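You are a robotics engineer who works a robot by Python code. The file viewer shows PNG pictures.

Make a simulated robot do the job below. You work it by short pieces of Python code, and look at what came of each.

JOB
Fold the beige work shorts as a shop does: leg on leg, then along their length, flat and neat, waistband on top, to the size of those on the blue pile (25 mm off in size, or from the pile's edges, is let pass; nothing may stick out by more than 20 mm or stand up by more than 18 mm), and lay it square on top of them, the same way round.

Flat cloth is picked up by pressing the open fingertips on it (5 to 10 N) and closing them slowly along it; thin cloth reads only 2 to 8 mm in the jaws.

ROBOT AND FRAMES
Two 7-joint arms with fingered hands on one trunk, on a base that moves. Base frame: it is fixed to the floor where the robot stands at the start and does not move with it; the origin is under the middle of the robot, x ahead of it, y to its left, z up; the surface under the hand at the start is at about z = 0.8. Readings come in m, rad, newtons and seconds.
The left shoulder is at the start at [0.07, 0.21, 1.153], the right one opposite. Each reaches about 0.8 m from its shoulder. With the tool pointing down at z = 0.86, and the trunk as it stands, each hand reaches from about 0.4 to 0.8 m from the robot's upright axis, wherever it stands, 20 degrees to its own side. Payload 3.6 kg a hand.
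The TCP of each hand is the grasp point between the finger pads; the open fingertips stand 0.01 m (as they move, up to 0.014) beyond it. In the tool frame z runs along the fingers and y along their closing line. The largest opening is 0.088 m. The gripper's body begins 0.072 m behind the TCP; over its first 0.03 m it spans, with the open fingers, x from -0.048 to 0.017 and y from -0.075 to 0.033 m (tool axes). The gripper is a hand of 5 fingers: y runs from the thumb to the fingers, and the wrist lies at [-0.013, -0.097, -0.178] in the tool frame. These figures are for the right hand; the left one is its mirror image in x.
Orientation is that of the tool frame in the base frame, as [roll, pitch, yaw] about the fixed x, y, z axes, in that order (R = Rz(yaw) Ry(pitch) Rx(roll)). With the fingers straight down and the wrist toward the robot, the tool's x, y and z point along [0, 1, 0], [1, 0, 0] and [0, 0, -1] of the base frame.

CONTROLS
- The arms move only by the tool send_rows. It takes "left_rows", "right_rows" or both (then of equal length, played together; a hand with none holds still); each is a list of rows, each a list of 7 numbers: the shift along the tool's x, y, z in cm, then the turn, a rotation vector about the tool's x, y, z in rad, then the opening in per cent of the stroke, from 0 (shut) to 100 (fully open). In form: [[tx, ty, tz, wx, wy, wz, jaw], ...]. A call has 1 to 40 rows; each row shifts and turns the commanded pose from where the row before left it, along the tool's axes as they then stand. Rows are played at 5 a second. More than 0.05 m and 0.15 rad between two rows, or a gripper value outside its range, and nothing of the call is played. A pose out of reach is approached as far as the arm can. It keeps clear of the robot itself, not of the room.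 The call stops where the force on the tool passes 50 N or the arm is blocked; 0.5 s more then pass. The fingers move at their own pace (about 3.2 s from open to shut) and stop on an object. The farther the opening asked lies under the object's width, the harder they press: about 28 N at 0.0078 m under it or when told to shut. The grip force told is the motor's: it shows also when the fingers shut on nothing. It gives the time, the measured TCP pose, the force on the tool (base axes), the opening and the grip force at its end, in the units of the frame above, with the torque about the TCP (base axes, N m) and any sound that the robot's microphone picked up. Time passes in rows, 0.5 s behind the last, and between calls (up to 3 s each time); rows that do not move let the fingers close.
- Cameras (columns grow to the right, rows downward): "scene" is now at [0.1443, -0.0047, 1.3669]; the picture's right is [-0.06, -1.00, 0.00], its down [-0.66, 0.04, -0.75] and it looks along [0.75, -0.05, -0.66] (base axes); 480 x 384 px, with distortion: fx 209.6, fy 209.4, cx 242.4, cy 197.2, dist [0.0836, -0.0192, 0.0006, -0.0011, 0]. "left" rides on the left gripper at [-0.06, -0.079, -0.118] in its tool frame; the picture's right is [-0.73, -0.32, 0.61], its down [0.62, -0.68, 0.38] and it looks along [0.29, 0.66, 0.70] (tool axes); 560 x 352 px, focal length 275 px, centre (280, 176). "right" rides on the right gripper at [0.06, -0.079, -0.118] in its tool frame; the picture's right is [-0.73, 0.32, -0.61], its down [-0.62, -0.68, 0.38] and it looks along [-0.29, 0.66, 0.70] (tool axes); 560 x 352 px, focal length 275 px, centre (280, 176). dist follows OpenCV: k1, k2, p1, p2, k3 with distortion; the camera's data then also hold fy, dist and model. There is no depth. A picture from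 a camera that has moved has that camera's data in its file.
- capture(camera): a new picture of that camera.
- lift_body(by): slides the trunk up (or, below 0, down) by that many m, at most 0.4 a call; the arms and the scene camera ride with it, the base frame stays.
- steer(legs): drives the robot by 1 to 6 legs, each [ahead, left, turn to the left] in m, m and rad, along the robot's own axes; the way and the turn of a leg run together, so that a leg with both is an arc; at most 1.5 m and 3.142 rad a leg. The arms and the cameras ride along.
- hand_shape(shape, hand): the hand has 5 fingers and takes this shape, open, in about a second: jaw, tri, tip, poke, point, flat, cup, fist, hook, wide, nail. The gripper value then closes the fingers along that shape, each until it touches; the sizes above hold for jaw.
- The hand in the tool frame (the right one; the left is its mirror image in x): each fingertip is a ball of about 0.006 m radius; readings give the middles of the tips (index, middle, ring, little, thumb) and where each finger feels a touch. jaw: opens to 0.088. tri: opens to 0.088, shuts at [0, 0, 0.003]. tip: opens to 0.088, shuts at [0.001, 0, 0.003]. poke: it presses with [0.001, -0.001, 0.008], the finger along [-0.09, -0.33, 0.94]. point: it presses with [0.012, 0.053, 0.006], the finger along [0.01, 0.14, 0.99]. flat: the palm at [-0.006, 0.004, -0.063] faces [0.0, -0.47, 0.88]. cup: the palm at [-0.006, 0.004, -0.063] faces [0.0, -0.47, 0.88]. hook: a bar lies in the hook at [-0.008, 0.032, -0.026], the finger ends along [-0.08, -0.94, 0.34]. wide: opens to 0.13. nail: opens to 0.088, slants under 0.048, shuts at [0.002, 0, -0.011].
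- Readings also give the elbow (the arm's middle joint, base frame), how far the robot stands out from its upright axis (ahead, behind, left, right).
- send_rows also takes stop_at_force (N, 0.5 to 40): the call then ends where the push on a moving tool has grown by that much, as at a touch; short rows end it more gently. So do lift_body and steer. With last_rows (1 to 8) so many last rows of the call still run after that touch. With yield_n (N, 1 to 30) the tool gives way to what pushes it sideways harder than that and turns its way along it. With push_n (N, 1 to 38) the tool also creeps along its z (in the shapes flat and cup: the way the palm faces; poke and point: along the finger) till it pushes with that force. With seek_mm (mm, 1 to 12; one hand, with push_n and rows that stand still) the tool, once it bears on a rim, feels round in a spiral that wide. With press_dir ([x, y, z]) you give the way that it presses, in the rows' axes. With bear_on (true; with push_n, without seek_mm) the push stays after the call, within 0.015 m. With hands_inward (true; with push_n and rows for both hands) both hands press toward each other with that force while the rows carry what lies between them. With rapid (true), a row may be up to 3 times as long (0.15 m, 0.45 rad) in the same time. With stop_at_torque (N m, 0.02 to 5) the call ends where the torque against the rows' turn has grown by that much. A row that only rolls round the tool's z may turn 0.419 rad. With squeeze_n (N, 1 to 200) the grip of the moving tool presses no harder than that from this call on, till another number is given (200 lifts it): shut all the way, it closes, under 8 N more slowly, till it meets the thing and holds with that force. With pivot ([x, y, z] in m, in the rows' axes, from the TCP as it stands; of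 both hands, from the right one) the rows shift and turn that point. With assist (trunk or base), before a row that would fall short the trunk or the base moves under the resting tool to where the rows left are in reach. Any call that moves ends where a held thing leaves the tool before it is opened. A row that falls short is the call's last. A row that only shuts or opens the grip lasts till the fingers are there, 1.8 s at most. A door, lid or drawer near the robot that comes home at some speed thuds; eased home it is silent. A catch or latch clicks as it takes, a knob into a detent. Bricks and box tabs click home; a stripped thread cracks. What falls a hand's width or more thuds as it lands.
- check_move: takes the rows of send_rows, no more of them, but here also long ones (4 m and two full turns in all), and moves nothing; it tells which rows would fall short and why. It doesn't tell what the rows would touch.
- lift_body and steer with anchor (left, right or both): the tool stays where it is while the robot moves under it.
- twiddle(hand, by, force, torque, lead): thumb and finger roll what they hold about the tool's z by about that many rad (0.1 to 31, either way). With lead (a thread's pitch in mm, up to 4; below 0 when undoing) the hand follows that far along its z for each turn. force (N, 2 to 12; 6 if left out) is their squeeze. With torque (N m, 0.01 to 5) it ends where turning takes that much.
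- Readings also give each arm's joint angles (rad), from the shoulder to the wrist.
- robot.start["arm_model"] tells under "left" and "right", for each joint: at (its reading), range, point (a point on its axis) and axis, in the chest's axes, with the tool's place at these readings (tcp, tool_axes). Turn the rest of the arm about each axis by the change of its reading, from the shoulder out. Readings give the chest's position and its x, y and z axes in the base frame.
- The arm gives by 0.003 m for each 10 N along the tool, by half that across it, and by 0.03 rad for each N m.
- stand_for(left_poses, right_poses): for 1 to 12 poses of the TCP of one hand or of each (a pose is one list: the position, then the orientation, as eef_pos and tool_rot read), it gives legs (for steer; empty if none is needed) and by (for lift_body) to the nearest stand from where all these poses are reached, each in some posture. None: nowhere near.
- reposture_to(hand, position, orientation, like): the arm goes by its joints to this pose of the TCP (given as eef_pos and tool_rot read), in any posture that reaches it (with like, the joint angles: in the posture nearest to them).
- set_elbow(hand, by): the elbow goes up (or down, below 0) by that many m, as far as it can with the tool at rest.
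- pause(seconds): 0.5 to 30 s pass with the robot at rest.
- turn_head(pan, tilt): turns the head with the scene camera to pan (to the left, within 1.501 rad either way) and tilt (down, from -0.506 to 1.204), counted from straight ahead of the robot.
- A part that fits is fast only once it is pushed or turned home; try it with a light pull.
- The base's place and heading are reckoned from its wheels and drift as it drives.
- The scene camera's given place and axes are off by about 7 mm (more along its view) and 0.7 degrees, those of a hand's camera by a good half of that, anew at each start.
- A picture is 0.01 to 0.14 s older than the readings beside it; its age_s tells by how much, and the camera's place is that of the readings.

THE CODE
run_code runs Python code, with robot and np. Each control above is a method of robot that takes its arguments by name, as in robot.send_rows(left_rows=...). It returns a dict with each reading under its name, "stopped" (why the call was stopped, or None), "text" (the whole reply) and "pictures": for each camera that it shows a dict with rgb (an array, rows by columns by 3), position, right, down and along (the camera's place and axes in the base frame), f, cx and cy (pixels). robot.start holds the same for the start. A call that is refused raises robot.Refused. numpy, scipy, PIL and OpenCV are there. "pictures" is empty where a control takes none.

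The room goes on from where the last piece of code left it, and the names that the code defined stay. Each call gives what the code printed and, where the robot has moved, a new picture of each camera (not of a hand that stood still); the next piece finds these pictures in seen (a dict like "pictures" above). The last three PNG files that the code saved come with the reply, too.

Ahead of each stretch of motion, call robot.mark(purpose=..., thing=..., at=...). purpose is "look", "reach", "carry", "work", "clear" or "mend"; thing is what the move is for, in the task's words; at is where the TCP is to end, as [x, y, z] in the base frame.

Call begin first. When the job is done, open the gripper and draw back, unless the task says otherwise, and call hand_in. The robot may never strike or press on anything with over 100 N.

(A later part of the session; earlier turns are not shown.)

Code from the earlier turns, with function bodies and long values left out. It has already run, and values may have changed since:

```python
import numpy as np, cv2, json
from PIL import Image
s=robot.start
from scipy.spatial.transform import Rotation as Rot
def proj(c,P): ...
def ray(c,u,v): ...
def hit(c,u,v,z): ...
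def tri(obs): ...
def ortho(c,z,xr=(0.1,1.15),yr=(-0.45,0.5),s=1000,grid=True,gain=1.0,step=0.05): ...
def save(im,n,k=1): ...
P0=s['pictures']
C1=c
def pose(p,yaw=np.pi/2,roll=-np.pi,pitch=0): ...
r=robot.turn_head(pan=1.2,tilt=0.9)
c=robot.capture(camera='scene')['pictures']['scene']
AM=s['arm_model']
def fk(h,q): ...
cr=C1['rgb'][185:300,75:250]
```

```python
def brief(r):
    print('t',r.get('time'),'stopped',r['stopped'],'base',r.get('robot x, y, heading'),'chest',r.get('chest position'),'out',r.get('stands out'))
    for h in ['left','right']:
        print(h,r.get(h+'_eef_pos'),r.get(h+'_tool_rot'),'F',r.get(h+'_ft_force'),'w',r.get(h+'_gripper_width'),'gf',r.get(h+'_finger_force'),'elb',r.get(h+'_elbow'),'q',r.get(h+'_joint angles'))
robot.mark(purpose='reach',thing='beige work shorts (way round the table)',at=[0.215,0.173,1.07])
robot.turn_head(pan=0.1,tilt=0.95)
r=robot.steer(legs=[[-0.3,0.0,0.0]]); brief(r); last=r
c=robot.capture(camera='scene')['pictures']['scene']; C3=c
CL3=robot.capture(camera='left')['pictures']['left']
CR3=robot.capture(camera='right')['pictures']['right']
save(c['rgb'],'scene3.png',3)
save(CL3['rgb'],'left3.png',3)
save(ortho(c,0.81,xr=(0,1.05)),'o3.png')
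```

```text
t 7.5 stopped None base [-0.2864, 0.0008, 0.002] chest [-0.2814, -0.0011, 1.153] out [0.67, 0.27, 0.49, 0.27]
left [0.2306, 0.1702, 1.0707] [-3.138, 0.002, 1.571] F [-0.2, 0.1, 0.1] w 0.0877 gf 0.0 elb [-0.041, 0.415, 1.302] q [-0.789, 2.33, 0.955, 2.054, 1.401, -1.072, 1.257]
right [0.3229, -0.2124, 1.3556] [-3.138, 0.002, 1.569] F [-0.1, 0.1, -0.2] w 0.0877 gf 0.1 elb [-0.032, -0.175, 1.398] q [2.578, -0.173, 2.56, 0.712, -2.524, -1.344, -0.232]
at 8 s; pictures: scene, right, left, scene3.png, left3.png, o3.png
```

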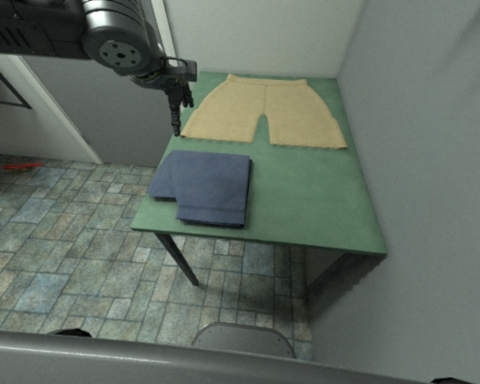

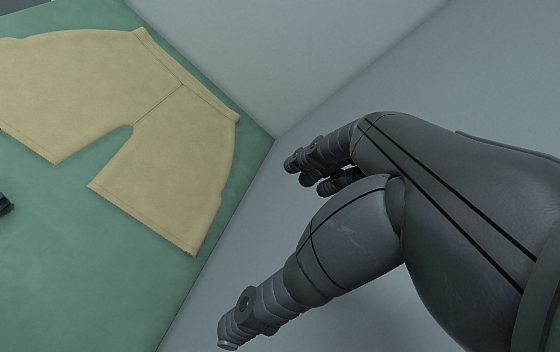

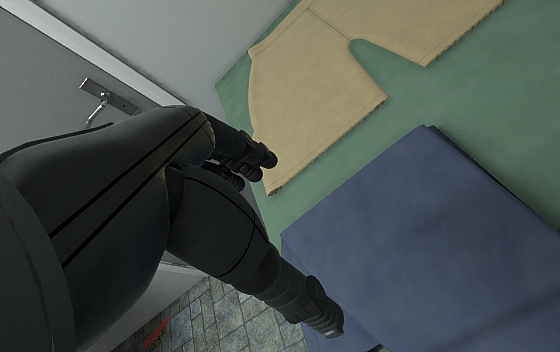

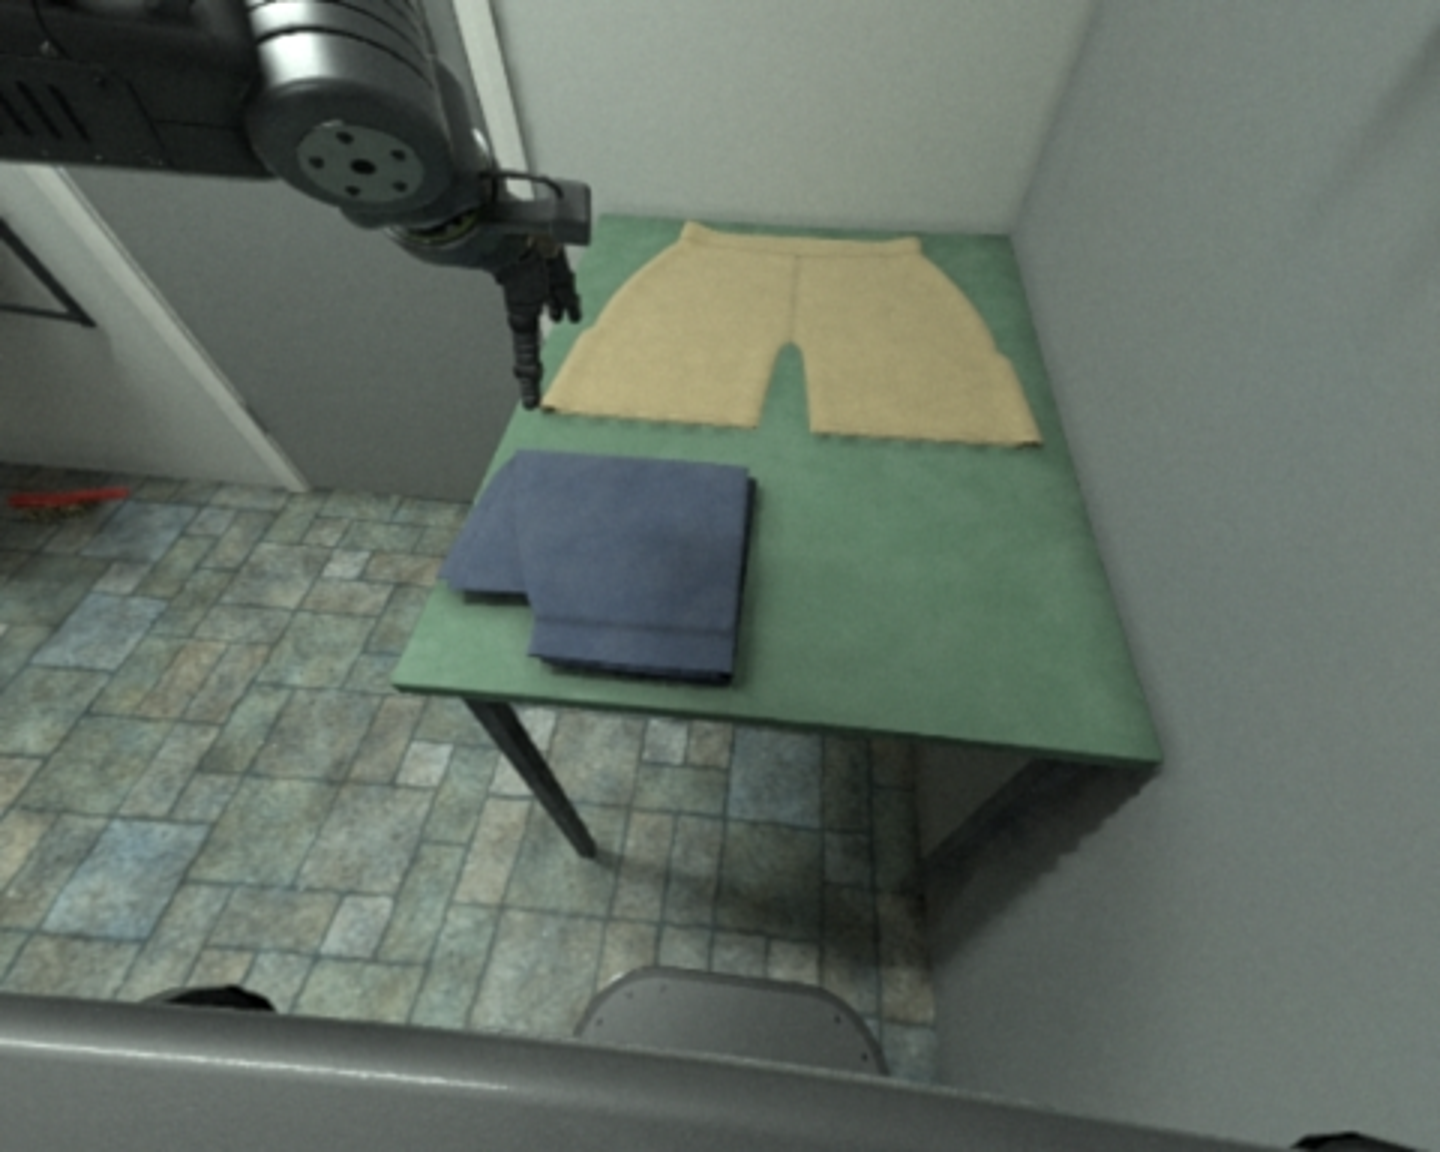

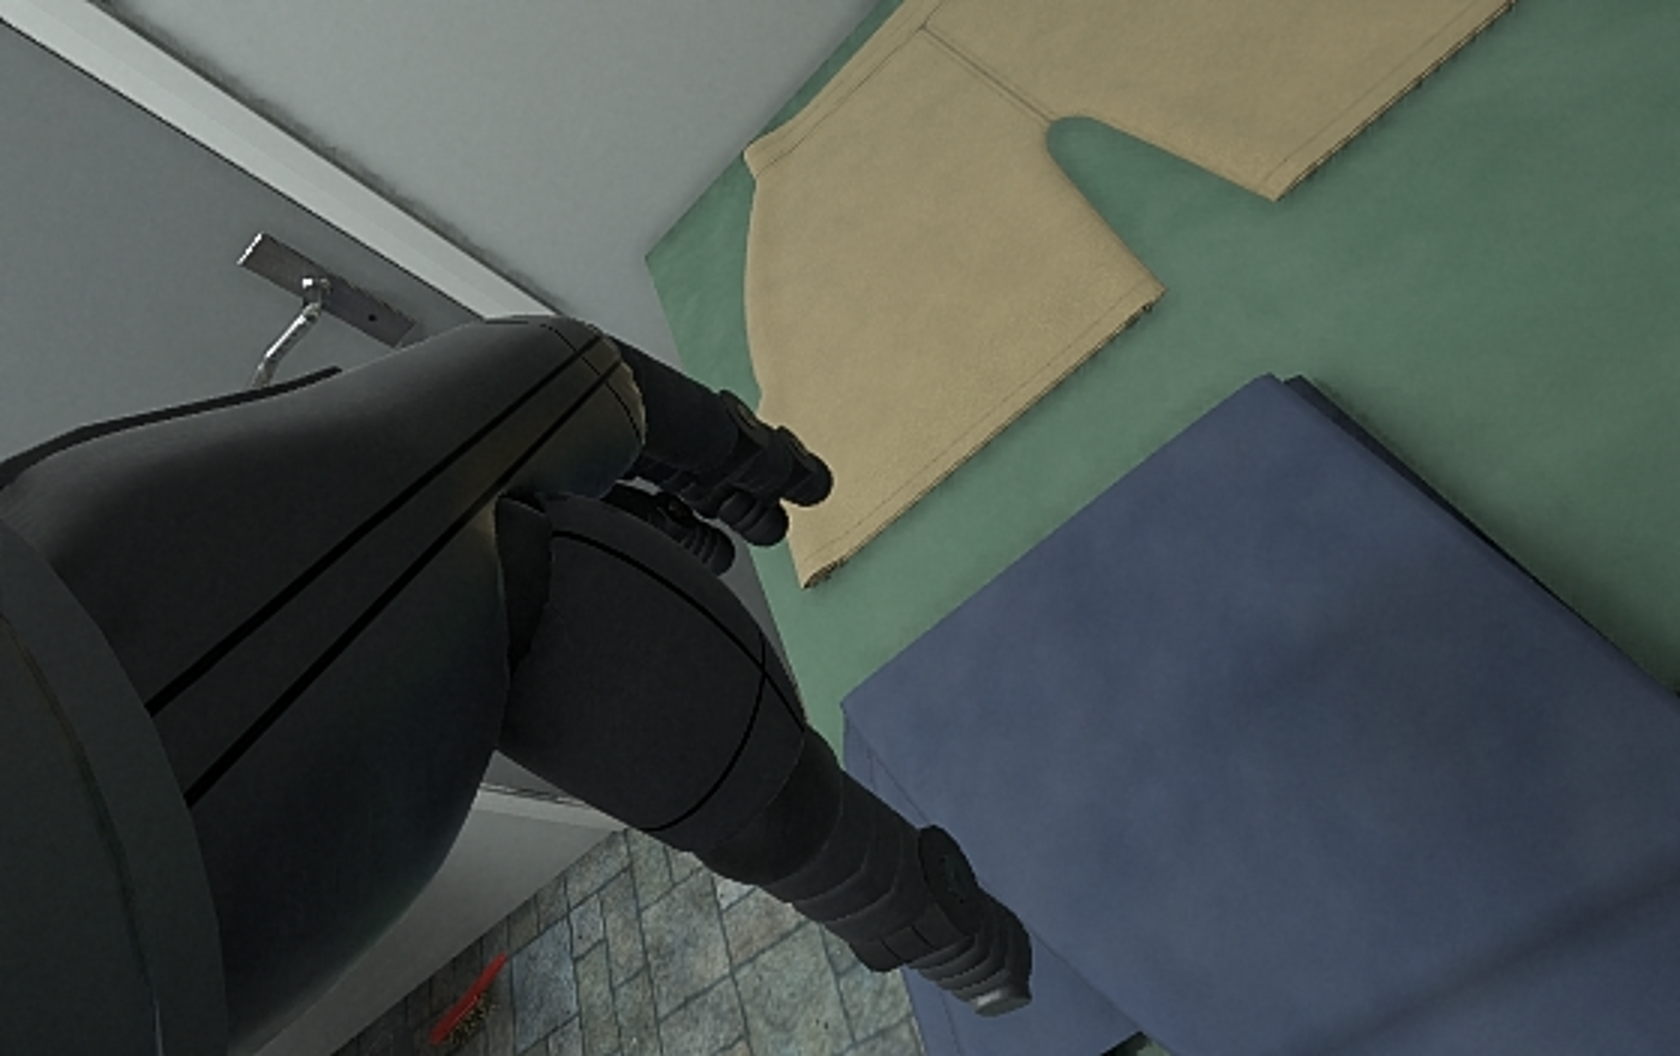

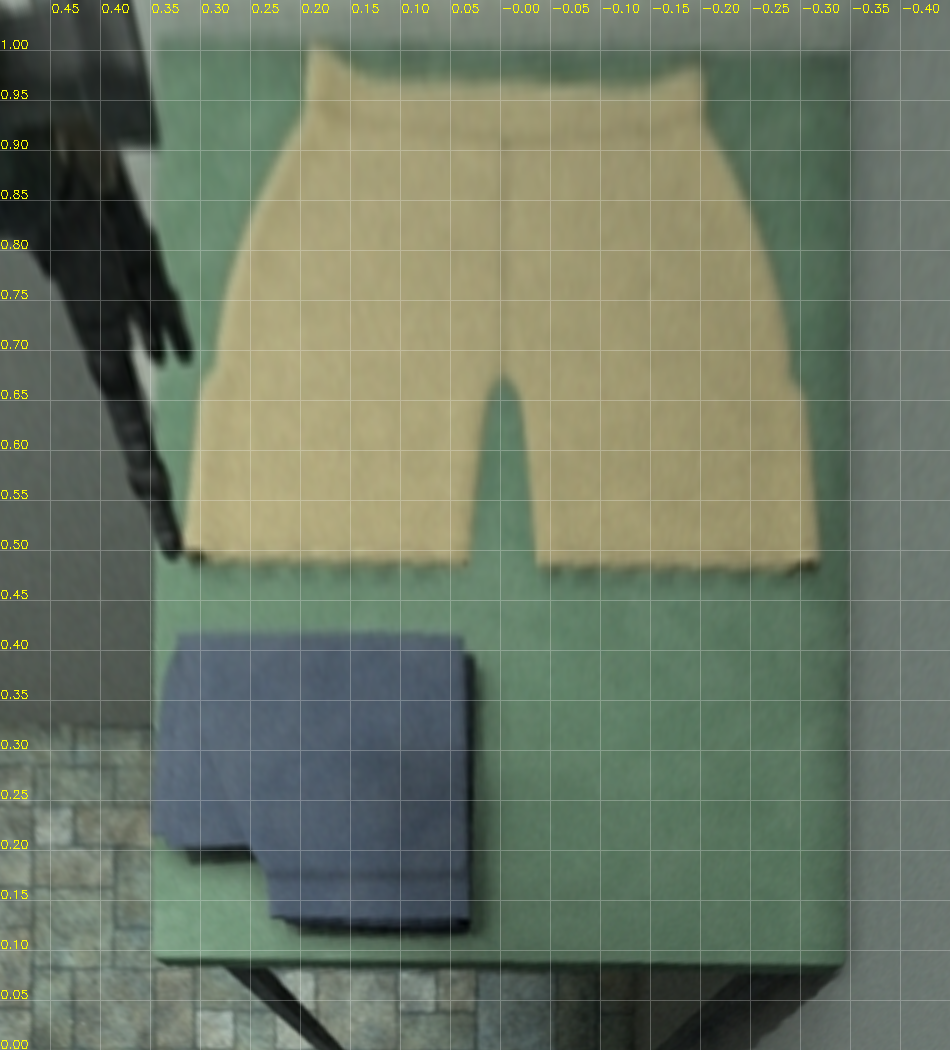

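```python
def crop(c,u0,v0,w,h,k,gain=1.0,off=0,name='crop.png'):
    im=np.clip((c['rgb'][v0:v0+h,u0:u0+w].astype(float)-off)*gain,0,255).astype(np.uint8)
    im=cv2.resize(im,None,fx=k,fy=k,interpolation=cv2.INTER_CUBIC)
    for u in range((u0//10+1)*10,u0+w,10):
        x=int((u-u0+.5)*k); cv2.line(im,(x,0),(x,8),(255,0,0),1); cv2.putText(im,str(u),(x-12,20),0,0.4,(255,0,0),1)
    for v in range((v0//10+1)*10,v0+h,10):
        y=int((v-v0+.5)*k); cv2.line(im,(0,y),(8,y),(255,0,0),1); cv2.putText(im,str(v),(10,y+4),0,0.4,(255,0,0),1)
    Image.fromarray(im).save(name)
crop(C3,130,140,140,100,8,2.0,15,'a.png')
def T3(*ob): return tri([(c,(u+.5)/3-.5,(v+.5)/3-.5) for c,u,v in ob])
print('pile far right top',T3((C3,748,467),(CL3,1270,374),(C1,685,600)))
print('pile far right low',T3((C3,756,479),(CL3,1300,376),(C1,697,609)))
print('pile far left top',T3((C3,518,451),(CL3,843,703),(C1,374,600)))
print('hem L in',T3((C3,757,426),(CL3,1165,292),(C1,692,522)))
print('hem L out',T3((C3,541,405),(CL3,803,585),(C1,409,517)))
print('hem R in',T3((C3,812,432),(CL3,1277,200),(C1,762,522),(CR3,264,560)))
print('hem R out',T3((C3,1042,442),(C1,1047,521),(CR3,584,771)))
print('crotch',T3((C3,790,342),(CL3,1052,120),(C1,729,386),(CR3,393,376)))
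print('table far left',T3((C3,601,213),(CL3,646,259),(C1,470,203)))
print('table far right',T3((C3,1010,236),(CR3,823,421),(C1,986,206)))
for n,(u,v) in dict(nl=(393,682),nr=(1162,760)).items(): print(n,hit(C3,u/3,v/3,0.805))
print('leg foot',hit(C3,588/3,855/3,0))
print('base front',hit(C3,740/3,975/3,0.25),hit(C3,885/3,1070/3,0.25))
```

```text
pile far right top (array([0.37606195, 0.0366847 , 0.84593263]), [array([-0.5, -0. ]), array([-0.7, -0.4]), array([0.7, 0.4])])
pile far right low (array([0.37521295, 0.02652954, 0.82989541]), [array([-0.3, -0.2]), array([-0.8,  0.2]), array([0.8, 0.4])])
pile far left top (array([0.37577636, 0.29939422, 0.84629847]), [array([-0. , -0.3]), array([-2.2,  1.3]), array([2. , 0.5])])
hem L in (array([0.47502792, 0.03351167, 0.82148872]), [array([-0.7,  0.1]), array([-0.9, -0.8]), array([0.9, 0.5])])
hem L out (array([0.46977577, 0.29963231, 0.83522033]), [array([0.2, 0.1]), array([-1.6,  0.3]), array([0.9, 0.5])])
hem R in (array([ 0.47987278, -0.0374226 ,  0.81309996]), [array([-0.3,  0.2]), array([-0.5, -0.3]), array([1.3, 0.8]), array([-0.6, -1.5])])
hem R out (array([ 0.47742794, -0.31332077,  0.81887188]), [array([-0.1,  0.2]), array([0.9, 0.3]), array([-0.3, -1.1])])
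crotch (array([ 0.65878964, -0.00235673,  0.81946643]), [array([-0.1, -0. ]), array([-0.7, -0. ]), array([0.6, 0.6]), array([-0.1, -0.4])])
table far left (array([0.96314757, 0.33010906, 0.82878246]), [array([-0.4,  0.8]), array([-1.7, -1. ]), array([1.1, 0.7])])
table far right (array([ 0.97856661, -0.34481833,  0.81680097]), [array([-0.6, -0.1]), array([ 0.2, -0.5]), array([0.9, 0.6])])
nl [0.09506691 0.34527264 0.805     ]
nr [ 0.08808234 -0.34684888  0.805     ]
leg foot [0.12818706 0.31237287 0.        ]
base front [-0.063049   -0.00416639  0.25      ] [-0.14786854 -0.20795134  0.25      ]
at 8 s; pictures: a.png
```

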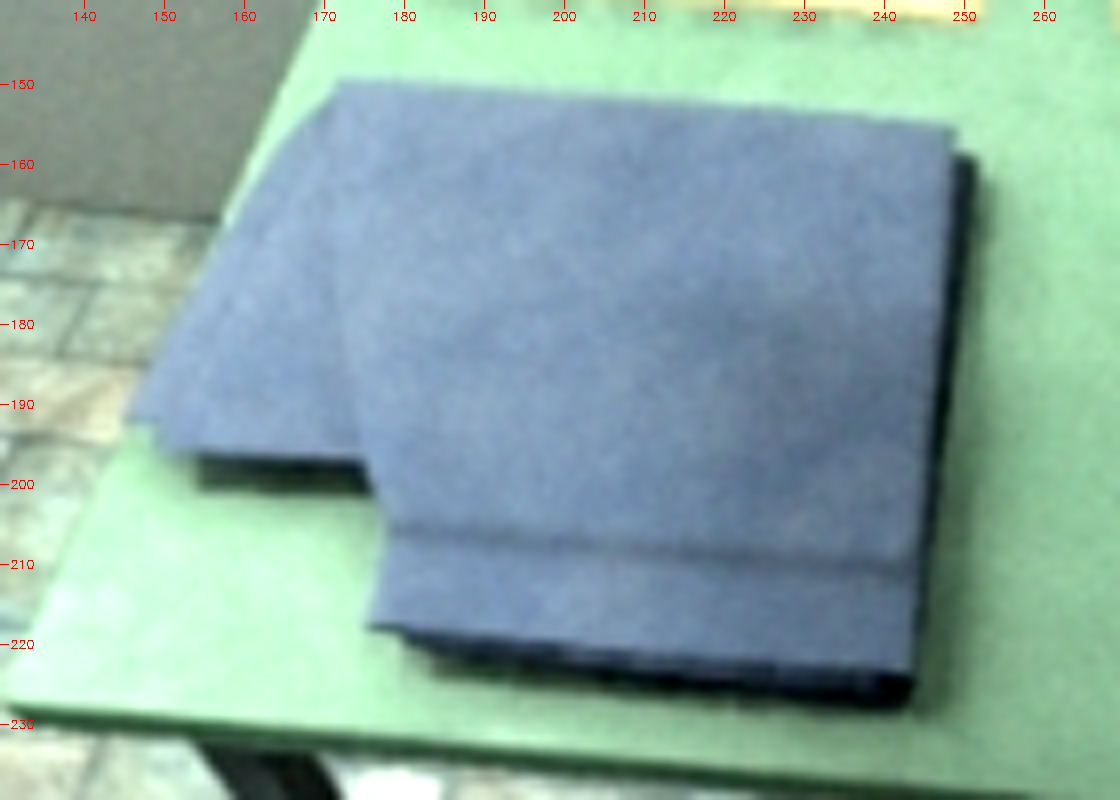

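```python
from scipy.optimize import least_squares
def Rz(a): return Rot.from_euler('z',a).as_matrix()
R0=np.array([[0,1,0],[1,0,0],[0,0,-1.]])  # columns: tool x,y,z ; fingers down, y along +x
def toolR(yaw,tilt=0,side=0):
    # yaw: heading of tool y (thumb->fingers); tilt>0: fingertips swing forward (along heading); side>0: fingertips swing to the left
    return Rz(yaw)@Rot.from_euler('x',side).as_matrix()@Rot.from_euler('y',-tilt).as_matrix()@R0
LIM=np.array(AM['left']['range'])
_A={h:np.array([np.array(a)/np.linalg.norm(a) for a in AM[h]['axis']]) for h in AM}
_P={h:np.array(AM[h]['point']) for h in AM}
def rod(a,t):
    K=np.array([[0,-a[2],a[1]],[a[2],0,-a[0]],[-a[1],a[0],0]]); return np.eye(3)+np.sin(t)*K+(1-np.cos(t))*K@K
def fk(h,q):
    m=AM[h]; R=np.eye(3); t=np.zeros(3); pts=np.zeros((7,3));axs=np.zeros((7,3))
    for i in range(7):
        a=_A[h][i];p=_P[h][i]
        pts[i]=R@p+t;axs[i]=R@a
        Ri=rod(a,q[i]-m['at'][i]); t=R@(p-Ri@p)+t; R=R@Ri
    return R@np.array(m['tcp'])+t, R@np.array(m['tool_axes']).T, pts,axs
def ik(h,p,R,q0,it=60,mid=0.0):
    q=np.array(q0,float)
    for k in range(it):
        pp,RR,pts,axs=fk(h,q)
        e=np.r_[p-pp,0.3*Rot.from_matrix(R@RR.T).as_rotvec()]
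        if np.linalg.norm(e)<2e-4 and (mid==0 or k>it//2): break
        J=np.vstack([np.cross(axs,pp-pts).T,0.3*axs.T])
        W=np.ones(7)
        for _ in range(2):
            Jw=J*W; dq=W*(Jw.T@np.linalg.solve(Jw@Jw.T+1e-4*np.eye(6),e))
            bad=((q<=LIM[:,0]+.021)&(dq<0))|((q>=LIM[:,1]-.021)&(dq>0))
            if not bad.any(): break
            W[bad]=0
        if mid and k<=it//2:
            u=(q-LIM.mean(1))/(np.diff(LIM)[:,0]/2); g=-u**5
            dq+=mid*(np.eye(7)-np.linalg.pinv(J)@J)@g
        n=np.abs(dq).max()
        if n>0.3: dq*=0.3/n
        q=np.clip(q+dq,LIM[:,0]+.02,LIM[:,1]-.02)
    pp,RR,pts,axs=fk(h,q)
    return q,np.linalg.norm(np.r_[p-pp,0.3*Rot.from_matrix(R@RR.T).as_rotvec()]),pts
def rel(st,p,R):
    Q=Rz(st[2]); return Q.T@(np.asarray(p)-[st[0],st[1],st[3]]),Q.T@R
def wor(st,p): return np.asarray(p)@Rz(st[2]).T+[st[0],st[1],st[3]]
rng=np.random.default_rng(0)
def sols(h,st,p,R,n=25):
    pr,Rr=rel(st,p,R); out=[]
    for i in range(n):
        q,e,pts=ik(h,pr,Rr,rng.uniform(LIM[:,0],LIM[:,1]))
        if e<1e-3: out.append((q,wor(st,pts)))
    return sorted(out,key=lambda a:a[1][3][2])
def margin(q): return np.min(np.minimum(q-LIM[:,0],LIM[:,1]-q))
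D=np.radians
stA=(0.5,0.45,D(-75),1.153)
np.set_printoptions(precision=3,suppress=True,linewidth=160)
for h,p,R in [('left',[0.91,-0.17,0.815],toolR(D(-80))),('right',[0.505,-0.29,0.815],toolR(D(-90))),('left',[0.91,0,0.98],toolR(D(-80),0.4)),('right',[0.505,0,1.1],toolR(D(-90),0.4))]:
    print(h,p)
    for q,pts in sols(h,stA,p,R)[::2]: print('  ',q,'elb',pts[3],'wr',pts[5],'m %.2f'%margin(q))
print(robot.check_move(right_rows=[[0,5,45,0,0,0,100]]))
print('handle',hit(CL3,315/3,290/3,1.05),[ (CL3['position']+ray(CL3,u/3,v/3)*(x-CL3['position'][0])/ray(CL3,u/3,v/3)[0]) for u,v,x in [(315,290,0.99),(260,385,0.94)]])
```

```text
left [0.91, -0.17, 0.815]
   [ 0.864  0.049  0.094  0.856  0.089 -1.09  -0.214] elb [0.802 0.201 0.977] wr [ 0.906 -0.073  0.993] m 0.32
   [ 0.961  0.36  -0.686  0.856 -2.495  0.965 -2.982] elb [0.873 0.218 1.005] wr [ 0.906 -0.072  0.993] m 0.02
   [ 1.407  0.481 -1.888  0.856 -1.727  0.578 -2.654] elb [0.906 0.2   1.099] wr [ 0.906 -0.072  0.993] m 0.35
   [ 1.576  0.385 -2.372  0.856  1.844 -0.388  0.464] elb [0.888 0.183 1.135] wr [ 0.906 -0.072  0.993] m 0.19
   [ 1.59  -0.198  2.419  0.856  1.597  0.512  2.09 ] elb [0.759 0.135 1.138] wr [ 0.906 -0.072  0.993] m 0.15
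   [ 1.599 -0.187  2.452  0.856 -1.575 -0.497 -1.052] elb [0.761 0.135 1.14 ] wr [ 0.906 -0.072  0.993] m 0.11
   [ 1.615  0.341 -2.515  0.856 -1.112  0.332 -2.74 ] elb [0.88  0.177 1.144] wr [ 0.906 -0.072  0.993] m 0.05
   [ 1.622 -0.157  2.54   0.856  1.479  0.458  2.093] elb [0.768 0.136 1.146] wr [ 0.906 -0.072  0.993] m 0.03
right [0.505, -0.29, 0.815]
   [ 0.945 -0.225  0.416  0.767 -0.572 -1.002  0.176] elb [0.436 0.094 0.999] wr [ 0.492 -0.193  0.993] m 0.18
   [ 1.468  0.261 -2.092  0.764  1.275 -0.718  1.117] elb [0.338 0.027 1.109] wr [ 0.492 -0.193  0.993] m 0.47
   [ 1.58   0.164 -2.494  0.764 -1.516  0.565 -1.994] elb [0.361 0.027 1.134] wr [ 0.492 -0.193  0.993] m 0.07
   [ 1.588  0.153 -2.53   0.764  1.663 -0.551  1.145] elb [0.364 0.027 1.136] wr [ 0.492 -0.193  0.993] m 0.04
left [0.91, 0, 0.98]
   [ 0.311  0.452  0.084  2.154  0.471 -1.393  0.125] elb [0.881 0.367 0.901] wr [0.895 0.158 1.106] m 0.02
   [ 0.307  0.5    0.057  2.154  0.487 -1.371  0.17 ] elb [0.892 0.372 0.907] wr [0.895 0.158 1.106] m 0.04
   [ 0.304  0.573  0.016  2.154  0.509 -1.334  0.238] elb [0.908 0.381 0.917] wr [0.895 0.158 1.106] m 0.08
   [ 0.461  1.089 -0.424  2.154  0.59  -1.04   0.743] elb [1.001 0.42  1.029] wr [0.895 0.158 1.106] m 0.36
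   [-1.13   1.871  0.901  2.154 -2.684  0.736 -1.747] elb [1.025 0.408 1.186] wr [0.895 0.158 1.106] m 0.02
   [ 2.218  1.201 -2.493  2.153 -2.74   0.693 -1.606] elb [1.02  0.401 1.212] wr [0.895 0.158 1.106] m 0.07
   [-0.815  2.006  0.502  2.154 -2.795  0.663 -1.485] elb [1.014 0.394 1.233] wr [0.895 0.158 1.106] m 0.07
   [ 2.25  -0.348  2.534  2.153 -0.589 -1.086 -2.321] elb [0.697 0.182 1.32 ] wr [0.895 0.158 1.106] m 0.03
right [0.505, 0, 1.1]
   [ 2.577  0.45  -2.207  2.446 -1.99   1.387 -0.933] elb [0.248 0.141 1.386] wr [0.492 0.158 1.226] m 0.03
   [ 2.673  0.379 -2.294  2.446 -1.966  1.279 -0.886] elb [0.262 0.163 1.406] wr [0.492 0.158 1.226] m 0.07
{'stopped': None, 'text': "right hand would fall short: row 1 (row 1: the arm would meet the robot's body; short by 0.357 m and 0.0 rad; another posture of the arm reaches the last pose; with assist the robot looks for a place from which the rows are in reach)\nright fingertips at the last pose, as now bent (base frame): [[0.418, -0.209, 0.904], [0.419, -0.223, 0.903], [0.419, -0.237, 0.906], [0.417, -0.25, 0.922], [0.319, -0.213, 0.905]]", 'right hand would fall short': "row 1 (row 1: the arm would meet the robot's body; short by 0.357 m and 0.0 rad; another posture of the arm reaches the last pose; with assist the robot looks for a place from which the rows are in reach)", 'right fingertips at the last pose, as now bent (base frame)': [[0.418, -0.209, 0.904], [0.419, -0.223, 0.903], [0.419, -0.237, 0.906], [0.417, -0.25, 0.922], [0.319, -0.213, 0.905]], 'pictures': {}}
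handle [0.873 0.5   1.05 ] [array([0.99 , 0.564, 1.027]), array([0.94 , 0.655, 1.026])]
at 8 s; pictures: scene
```

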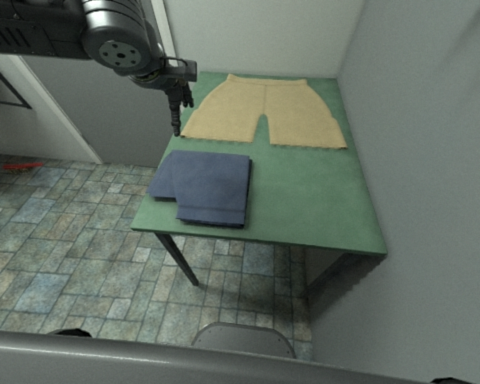

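```python
def sim(h,seq,q0,show=True,mid=0.0):
    q=np.array(q0,float); res=[]
    for (st0,p0,R0_),(st1,p1,R1_) in zip(seq[:-1],seq[1:]):
        rv=Rot.from_matrix(R1_@R0_.T).as_rotvec(); worst=0;xm=-9;mm=9;zm=9
        for a in np.linspace(0,1,9):
            st=np.array(st0)*(1-a)+np.array(st1)*a; p=np.array(p0)*(1-a)+np.array(p1)*a; R=Rot.from_rotvec(rv*a).as_matrix()@R0_
            q,e,pts=ik(h,*rel(st,p,R),q,it=20,mid=mid); w=wor(st,pts)
            worst=max(worst,e);xm=max(xm,w[3:,0].max());mm=min(mm,margin(q));zm=min(zm,w[3,2])
        if show: print('  ',h[0],np.array(p1),'err %.3f xmax %.2f m %.2f'%(worst,xm,mm),'elb',w[3],'wr(rel)',pts[5],'q',np.round(q,2))
    return q
for A,B in [((0.5,0.44,D(-75),1.153),(0.42,0.68,D(-70),1.153)),((0.48,0.43,D(-65),1.153),(0.40,0.66,D(-60),1.153))]:
    print(A,B)
    yl=D(-78);yr=D(-90)
    L=[(A,[0.9,-0.15,0.9],toolR(yl)),(A,[0.9,-0.15,0.815],toolR(yl)),(A,[0.9,-0.05,0.93],toolR(yl,0.6)),(B,[0.9,-0.05,0.93],toolR(yl,0.8)),(B,[0.9,0,0.95],toolR(yl,0.8)),(B,[0.9,0.15,0.835],toolR(yl,0.5))]
    Rr=[(A,[0.51,-0.26,0.9],toolR(yr)),(A,[0.51,-0.27,0.815],toolR(yr)),(A,[0.51,-0.09,1.02],toolR(yr,0.6)),(B,[0.51,-0.09,1.02],toolR(yr,0.8)),(B,[0.51,0,1.06],toolR(yr,0.8)),(B,[0.51,0.27,0.835],toolR(yr,0.5))]
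    sim('left',L,[0.86,0.15,0,0.9,0.1,-1.1,-0.1],mid=0.1); sim('right',Rr,[0.9,0.2,-0.5,0.9,0.3,-1.1,0.5],mid=0.1)
```

```text
(0.5, 0.44, np.float64(-1.3089969389957472), 1.153) (0.42, 0.68, np.float64(-1.2217304763960306), 1.153)
   l [ 0.9   -0.15   0.815] err 0.000 xmax 0.92 m 0.04 elb [0.906 0.24  0.999] wr(rel) [ 0.577  0.251 -0.16 ] q [ 0.91  0.51 -0.84  1.12  0.68 -1.01  0.4 ]
   l [ 0.9  -0.05  0.93] err 0.000 xmax 0.99 m 0.42 elb [0.991 0.397 1.011] wr(rel) [ 0.397  0.282 -0.131] q [ 0.49  1.03 -0.71  2.04  0.07 -0.81  1.11]
   l [ 0.9  -0.05  0.93] err 0.026 xmax 0.99 m 0.04 elb [0.739 0.409 1.072] wr(rel) [ 0.646  0.239 -0.152] q [ 1.31  0.08 -1.72  0.07  0.97  0.22  0.71]
   l [0.9  0.   0.95] err 0.020 xmax 0.88 m 0.07 elb [0.786 0.473 0.99 ] wr(rel) [ 0.612  0.258 -0.149] q [ 0.9   0.24 -0.34  0.87  0.59 -0.27 -0.18]
   l [0.9   0.15  0.835] err 0.000 xmax 0.89 m 0.64 elb [0.811 0.602 0.912] wr(rel) [ 0.495  0.306 -0.208] q [ 0.42  0.46 -0.25  1.45  0.48 -0.62  0.05]
   r [ 0.51  -0.27   0.815] err 0.000 xmax 0.50 m 0.05 elb [0.296 0.032 1.049] wr(rel) [ 0.592 -0.161 -0.16 ] q [ 1.19  0.4  -1.39  1.01  0.69 -1.04  1.08]
   r [ 0.51 -0.09  1.02] err 0.002 xmax 0.50 m 0.02 elb [0.327 0.086 1.352] wr(rel) [ 0.338 -0.093 -0.039] q [ 2.36  0.21 -2.55  2.3   0.68 -1.39  2.56]
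   r [ 0.51 -0.09  1.02] err 0.002 xmax 0.50 m 0.02 elb [0.243 0.238 1.134] wr(rel) [ 0.567 -0.124 -0.079] q [ 1.52  0.44 -1.76  1.28  0.07 -1.18  1.75]
   r [0.51 0.   1.06] err 0.000 xmax 0.50 m 0.03 elb [0.27  0.303 0.965] wr(rel) [ 0.482 -0.093 -0.039] q [ 0.82  0.25 -0.66  1.72 -0.47 -1.35  0.9 ]
   r [0.51  0.27  0.835] err 0.000 xmax 0.50 m 0.11 elb [0.283 0.62  0.857] wr(rel) [ 0.252 -0.009 -0.208] q [-0.27 -0.15 -0.65  2.12 -1.13 -1.16  0.85]
(0.48, 0.43, np.float64(-1.1344640137963142), 1.153) (0.4, 0.66, np.float64(-1.0471975511965976), 1.153)
   l [ 0.9   -0.15   0.815] err 0.000 xmax 0.90 m 0.11 elb [0.845 0.236 0.998] wr(rel) [ 0.612  0.17  -0.16 ] q [ 0.96  0.19 -0.66  0.84  0.55 -0.99  0.13]
   l [ 0.9  -0.05  0.93] err 0.000 xmax 0.93 m 0.42 elb [0.929 0.409 0.955] wr(rel) [ 0.44   0.231 -0.131] q [ 0.52  0.71 -0.61  1.9   0.23 -0.78  0.68]
   l [ 0.9  -0.05  0.93] err 0.045 xmax 0.93 m 0.18 elb [0.736 0.434 1.078] wr(rel) [ 0.645  0.144 -0.148] q [ 1.35 -0.01 -1.93  0.21  1.37  0.2   0.49]
   l [0.9  0.   0.95] err 0.052 xmax 0.88 m 0.16 elb [0.785 0.467 1.063] wr(rel) [ 0.64   0.175 -0.149] q [ 1.24  0.18 -1.26  0.51  1.11  0.04  0.09]
   l [0.9   0.15  0.835] err 0.000 xmax 0.89 m 0.47 elb [0.815 0.605 0.943] wr(rel) [ 0.534  0.243 -0.208] q [ 0.64  0.46 -0.6   1.29  0.58 -0.51  0.12]
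   r [ 0.51  -0.27   0.815] err 0.000 xmax 0.50 m 0.05 elb [ 0.266 -0.012  1.07 ] wr(rel) [ 0.554 -0.239 -0.16 ] q [ 1.24  0.68 -1.55  1.28  0.73 -1.07  1.31]
   r [ 0.51 -0.09  1.02] err 0.037 xmax 0.51 m 0.02 elb [0.317 0.054 1.362] wr(rel) [ 0.334 -0.121 -0.009] q [ 2.44  0.37 -2.55  2.36  0.83 -1.39  2.46]
   r [ 0.51 -0.09  1.02] err 0.037 xmax 0.51 m 0.02 elb [0.234 0.19  1.172] wr(rel) [ 0.529 -0.193 -0.079] q [ 1.69  0.66 -2.    1.54  0.16 -1.33  1.9 ]
   r [0.51 0.   1.06] err 0.013 xmax 0.50 m 0.02 elb [0.271 0.23  1.306] wr(rel) [ 0.458 -0.154 -0.03 ] q [ 2.22  0.44 -2.55  1.89  0.54 -1.39  2.28]
   r [0.51  0.27  0.835] err 0.070 xmax 0.54 m 0.02 elb [0.491 0.34  1.266] wr(rel) [ 0.27   0.005 -0.162] q [ 2.07 -0.38 -2.55  2.14  1.24 -1.39  2.98]
at 8 s; pictures: none, as the robot has not moved
```

```python
def swiv(h,pts):
    S,E,W=pts[1],pts[3],pts[5]; u=(W-S)/np.linalg.norm(W-S); d=np.array([0,0,-1.]); d=d-u*(d@u); d/=np.linalg.norm(d)
    o=np.cross(u,d)*(1 if h=='left' else -1); e=E-S
    return np.arctan2(e@o,e@d)
def iks(h,p,R,sw,q0=None):
    if q0 is None: q0=[0.6,0.4,-0.4,1.4,0.2,-0.8,0.3]
    def f(q):
        pp,RR,pts,_=fk(h,q)
        return np.r_[p-pp,0.3*Rot.from_matrix(R@RR.T).as_rotvec(),0.02*(swiv(h,pts)-sw)]
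    r=least_squares(f,np.clip(q0,LIM[:,0]+.03,LIM[:,1]-.03),bounds=(LIM[:,0]+.02,LIM[:,1]-.02),max_nfev=60)
    return r.x,np.linalg.norm(r.fun[:6]),fk(h,r.x)[2]
def report(h,seq,sws=(25,60)):
    for st,p,R in seq:
        o=''
        for sw in sws:
            q,e,pts=iks(h,*rel(st,p,R),D(sw)); w=wor(st,pts)
            o+=' | sw %3.0f e %.3f m %.2f q4 %.2f q6 %.2f elb %s'%(np.degrees(swiv(h,pts)),e,margin(q),q[3],q[5],np.round(w[3],2))
        print(h[0],np.array(p),'wr',np.round(pts[5],2),o)
for A,B in [((0.47,0.43,D(-70),1.17),(0.43,0.66,D(-75),1.17)),((0.45,0.42,D(-70),1.20),(0.43,0.66,D(-80),1.20))]:
    print(A,B)
    yl=D(-72);yr=D(-90)
    L=[(A,[0.895,-0.15,0.86],toolR(yl)),(A,[0.895,-0.15,0.815],toolR(yl)),(A,[0.895,-0.04,0.94],toolR(yl,0.7)),(B,[0.895,-0.04,0.94],toolR(yl,0.7)),(B,[0.895,0.07,0.92],toolR(yl,0.7)),(B,[0.895,0.15,0.835],toolR(yl,0.5))]
    Rr=[(A,[0.52,-0.26,0.86],toolR(yr)),(A,[0.52,-0.27,0.815],toolR(yr)),(A,[0.52,-0.10,1.02],toolR(yr,0.8)),(B,[0.52,-0.10,1.02],toolR(yr,0.8)),(B,[0.52,0,1.07],toolR(yr,0.9)),(B,[0.52,0.14,1.0],toolR(yr,0.9)),(B,[0.52,0.26,0.835],toolR(yr,0.5))]
    report('left',L);report('right',Rr)
```

```text
(0.47, 0.43, np.float64(-1.2217304763960306), 1.17) (0.43, 0.66, np.float64(-1.3089969389957472), 1.17)
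l [ 0.895 -0.15   0.86 ] wr [ 0.59  0.22 -0.13]  | sw  25 e 0.000 m 0.22 q4 1.07 q6 -1.19 elb [0.83 0.23 0.99] | sw  60 e 0.000 m 0.38 q4 1.07 q6 -1.03 elb [0.88 0.24 1.04]
l [ 0.895 -0.15   0.815] wr [ 0.59  0.22 -0.18]  | sw  25 e 0.000 m 0.35 q4 0.97 q6 -1.06 elb [0.82 0.23 0.98] | sw  60 e 0.000 m 0.49 q4 0.97 q6 -0.92 elb [0.87 0.24 1.03]
l [ 0.895 -0.04   0.94 ] wr [ 0.4   0.26 -0.16]  | sw  25 e 0.000 m 0.51 q4 2.01 q6 -0.78 elb [0.82 0.41 0.89] | sw  60 e 0.000 m 0.51 q4 2.01 q6 -0.79 elb [0.93 0.42 0.98]
l [ 0.895 -0.04   0.94 ] wr [ 0.61  0.27 -0.16]  | sw  25 e 0.000 m 0.66 q4 0.87 q6 -0.38 elb [0.78 0.43 1.  ] | sw  60 e 0.000 m 0.84 q4 0.87 q6 -0.37 elb [0.83 0.43 1.04]
l [0.895 0.07  0.92 ] wr [ 0.5   0.3  -0.18]  | sw  25 e 0.000 m 0.78 q4 1.50 q6 -0.58 elb [0.79 0.53 0.93] | sw  60 e 0.000 m 0.84 q4 1.50 q6 -0.57 elb [0.88 0.54 0.99]
l [0.895 0.15  0.835] wr [ 0.44  0.32 -0.23]  | sw  25 e 0.000 m 0.73 q4 1.63 q6 -0.69 elb [0.78 0.6  0.9 ] | sw  60 e 0.000 m 0.80 q4 1.63 q6 -0.61 elb [0.88 0.61 0.97]
r [ 0.52 -0.26  0.86] wr [ 0.57 -0.17 -0.13]  | sw  25 e 0.000 m 0.03 q4 1.23 q6 -1.38 elb [0.33 0.06 0.97] | sw  60 e 0.000 m 0.12 q4 1.23 q6 -1.29 elb [0.28 0.02 1.03]
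r [ 0.52  -0.27   0.815] wr [ 0.58 -0.17 -0.18]  | sw  25 e 0.000 m 0.19 q4 1.07 q6 -1.23 elb [0.34 0.07 0.97] | sw  60 e 0.000 m 0.26 q4 1.07 q6 -1.16 elb [0.3  0.03 1.02]
r [ 0.52 -0.1   1.02] wr [ 0.33 -0.08 -0.1 ]  | sw  15 e 0.001 m 0.02 q4 2.26 q6 -1.39 elb [0.31 0.19 0.88] | sw  16 e 0.003 m 0.02 q4 2.26 q6 -1.39 elb [0.3  0.19 0.88]
r [ 0.52 -0.1   1.02] wr [ 0.57 -0.07 -0.1 ]  | sw  25 e 0.000 m 0.43 q4 1.20 q6 -0.93 elb [0.32 0.3  0.99] | sw  60 e 0.000 m 0.32 q4 1.20 q6 -1.09 elb [0.27 0.26 1.05]
r [0.52 0.   1.07] wr [ 0.47 -0.05 -0.07]  | sw  25 e 0.000 m 0.22 q4 1.71 q6 -1.20 elb [0.3  0.33 0.95] | sw  52 e 0.001 m 0.02 q4 1.71 q6 -1.39 elb [0.24 0.28 1.01]
r [0.52 0.14 1.  ] wr [ 0.33 -0.01 -0.14]  | sw  23 e 0.000 m 0.02 q4 2.06 q6 -1.39 elb [0.26 0.41 0.89] | sw  23 e 0.002 m 0.02 q4 2.06 q6 -1.39 elb [0.26 0.41 0.89]
r [0.52  0.26  0.835] wr [ 0.24  0.01 -0.23]  | sw   0 e 0.001 m 0.02 q4 2.03 q6 -1.39 elb [0.25 0.54 0.86] | sw   1 e 0.003 m 0.02 q4 2.03 q6 -1.39 elb [0.25 0.54 0.86]
(0.45, 0.42, np.float64(-1.2217304763960306), 1.2) (0.43, 0.66, np.float64(-1.3962634015954636), 1.2)
l [ 0.895 -0.15   0.86 ] wr [ 0.59  0.24 -0.16]  | sw  25 e 0.000 m 0.31 q4 1.02 q6 -1.11 elb [0.81 0.23 1.01] | sw  60 e 0.000 m 0.46 q4 1.02 q6 -0.96 elb [0.87 0.24 1.06]
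l [ 0.895 -0.15   0.815] wr [ 0.59  0.24 -0.21]  | sw  25 e 0.000 m 0.44 q4 0.89 q6 -0.97 elb [0.8  0.23 1.01] | sw  60 e 0.000 m 0.58 q4 0.89 q6 -0.84 elb [0.85 0.23 1.05]
l [ 0.895 -0.04   0.94 ] wr [ 0.4   0.28 -0.19]  | sw  25 e 0.000 m 0.57 q4 1.94 q6 -0.66 elb [0.79 0.41 0.92] | sw  60 e 0.000 m 0.57 q4 1.94 q6 -0.67 elb [0.9  0.43 1.  ]
l [ 0.895 -0.04   0.94 ] wr [ 0.58  0.32 -0.19]  | sw  25 e 0.000 m 0.74 q4 0.94 q6 -0.35 elb [0.78 0.43 1.01] | sw  60 e 0.000 m 0.91 q4 0.94 q6 -0.37 elb [0.83 0.43 1.05]
l [0.895 0.07  0.92 ] wr [ 0.47  0.34 -0.21]  | sw  25 e 0.000 m 0.81 q4 1.51 q6 -0.51 elb [0.79 0.53 0.94] | sw  60 e 0.000 m 0.88 q4 1.51 q6 -0.53 elb [0.87 0.54 1.01]
l [0.895 0.15  0.835] wr [ 0.41  0.36 -0.26]  | sw  25 e 0.000 m 0.77 q4 1.62 q6 -0.61 elb [0.77 0.6  0.92] | sw  60 e 0.000 m 0.87 q4 1.62 q6 -0.55 elb [0.87 0.61 0.99]
r [ 0.52 -0.26  0.86] wr [ 0.57 -0.15 -0.16]  | sw  25 e 0.000 m 0.09 q4 1.17 q6 -1.32 elb [0.32 0.06 0.99] | sw  60 e 0.000 m 0.16 q4 1.17 q6 -1.25 elb [0.28 0.02 1.05]
r [ 0.52  -0.27   0.815] wr [ 0.58 -0.15 -0.21]  | sw  25 e 0.000 m 0.26 q4 0.99 q6 -1.16 elb [0.33 0.06 1.  ] | sw  60 e 0.000 m 0.31 q4 0.99 q6 -1.10 elb [0.3  0.02 1.04]
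r [ 0.52 -0.1   1.02] wr [ 0.33 -0.06 -0.13]  | sw  17 e 0.000 m 0.02 q4 2.19 q6 -1.39 elb [0.28 0.18 0.91] | sw  18 e 0.002 m 0.02 q4 2.19 q6 -1.39 elb [0.28 0.18 0.91]
r [ 0.52 -0.1   1.02] wr [ 0.57 -0.02 -0.13]  | sw  25 e 0.000 m 0.32 q4 1.01 q6 -0.83 elb [0.32 0.31 1.03] | sw  60 e 0.000 m 0.43 q4 1.01 q6 -0.99 elb [0.28 0.28 1.08]
r [0.52 0.   1.07] wr [ 0.47 -0.   -0.1 ]  | sw  25 e 0.000 m 0.30 q4 1.59 q6 -1.11 elb [0.29 0.35 0.98] | sw  60 e 0.000 m 0.05 q4 1.59 q6 -1.37 elb [0.23 0.29 1.06]
r [0.52 0.14 1.  ] wr [ 0.33  0.02 -0.17]  | sw  25 e 0.000 m 0.06 q4 1.94 q6 -1.35 elb [0.25 0.42 0.92] | sw  29 e 0.002 m 0.02 q4 1.94 q6 -1.39 elb [0.24 0.41 0.93]
r [0.52  0.26  0.835] wr [ 0.24  0.03 -0.26]  | sw   7 e 0.001 m 0.02 q4 1.90 q6 -1.39 elb [0.23 0.53 0.89] | sw   8 e 0.003 m 0.02 q4 1.90 q6 -1.39 elb [0.23 0.52 0.89]
at 8 s; pictures: none, as the robot has not moved
```

```python
def leg(a,b):
    d=Rz(a[2])[:2,:2].T@(np.array(b[:2])-a[:2]); th=(b[2]-a[2]+np.pi)%(2*np.pi)-np.pi
    if abs(th)>1e-4:
        V=np.array([[np.sin(th),-(1-np.cos(th))],[1-np.cos(th),np.sin(th)]])/th; d=np.linalg.solve(V,d)
    return [float(d[0]),float(d[1]),float(th)]
W0=np.array(last['robot x, y, heading']);W1=np.array([-0.22,0.58,D(-25)]);W2=np.array([0.33,0.70,D(-70)])
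legs=[leg(W0,W1),leg(W1,W2)];print(legs)
robot.mark(purpose='reach',thing='beige work shorts (way round the table)',at=[0.67,0.27,1.07])
r=robot.steer(legs=legs); brief(r); last=r
C4=robot.capture(camera='scene')['pictures']['scene']
CL4=robot.capture(camera='left')['pictures']['left']
CR4=robot.capture(camera='right')['pictures']['right']
save(C4['rgb'],'scene4.png',3)
save(ortho(C4,0.81,xr=(0,1.05)),'o4.png')
```

```text
[[-0.06043858558068311, 0.5845711192362433, -0.43833231299858255], [0.2905107051868649, 0.49930803257608847, -0.7853981633974483]]
t 14.4 stopped None base [0.3295, 0.6793, -1.24] chest [0.3338, 0.6755, 1.153] out [0.67, 0.27, 0.49, 0.27]
left [0.6636, 0.248, 1.0708] [-3.14, 0.002, 0.333] F [0.1, 0.3, 0.3] w 0.0877 gf 0.1 elb [0.805, 0.584, 1.302] q [-0.789, 2.328, 0.955, 2.054, 1.401, -1.072, 1.257]
right [0.3324, 0.0356, 1.3559] [-3.138, 0.002, 0.333] F [-0.6, -0.7, -0.1] w 0.0877 gf 0.0 elb [0.25, 0.383, 1.398] q [2.578, -0.173, 2.56, 0.712, -2.524, -1.344, -0.232]
at 14 s; pictures: scene, right, left, scene4.png, o4.png
```

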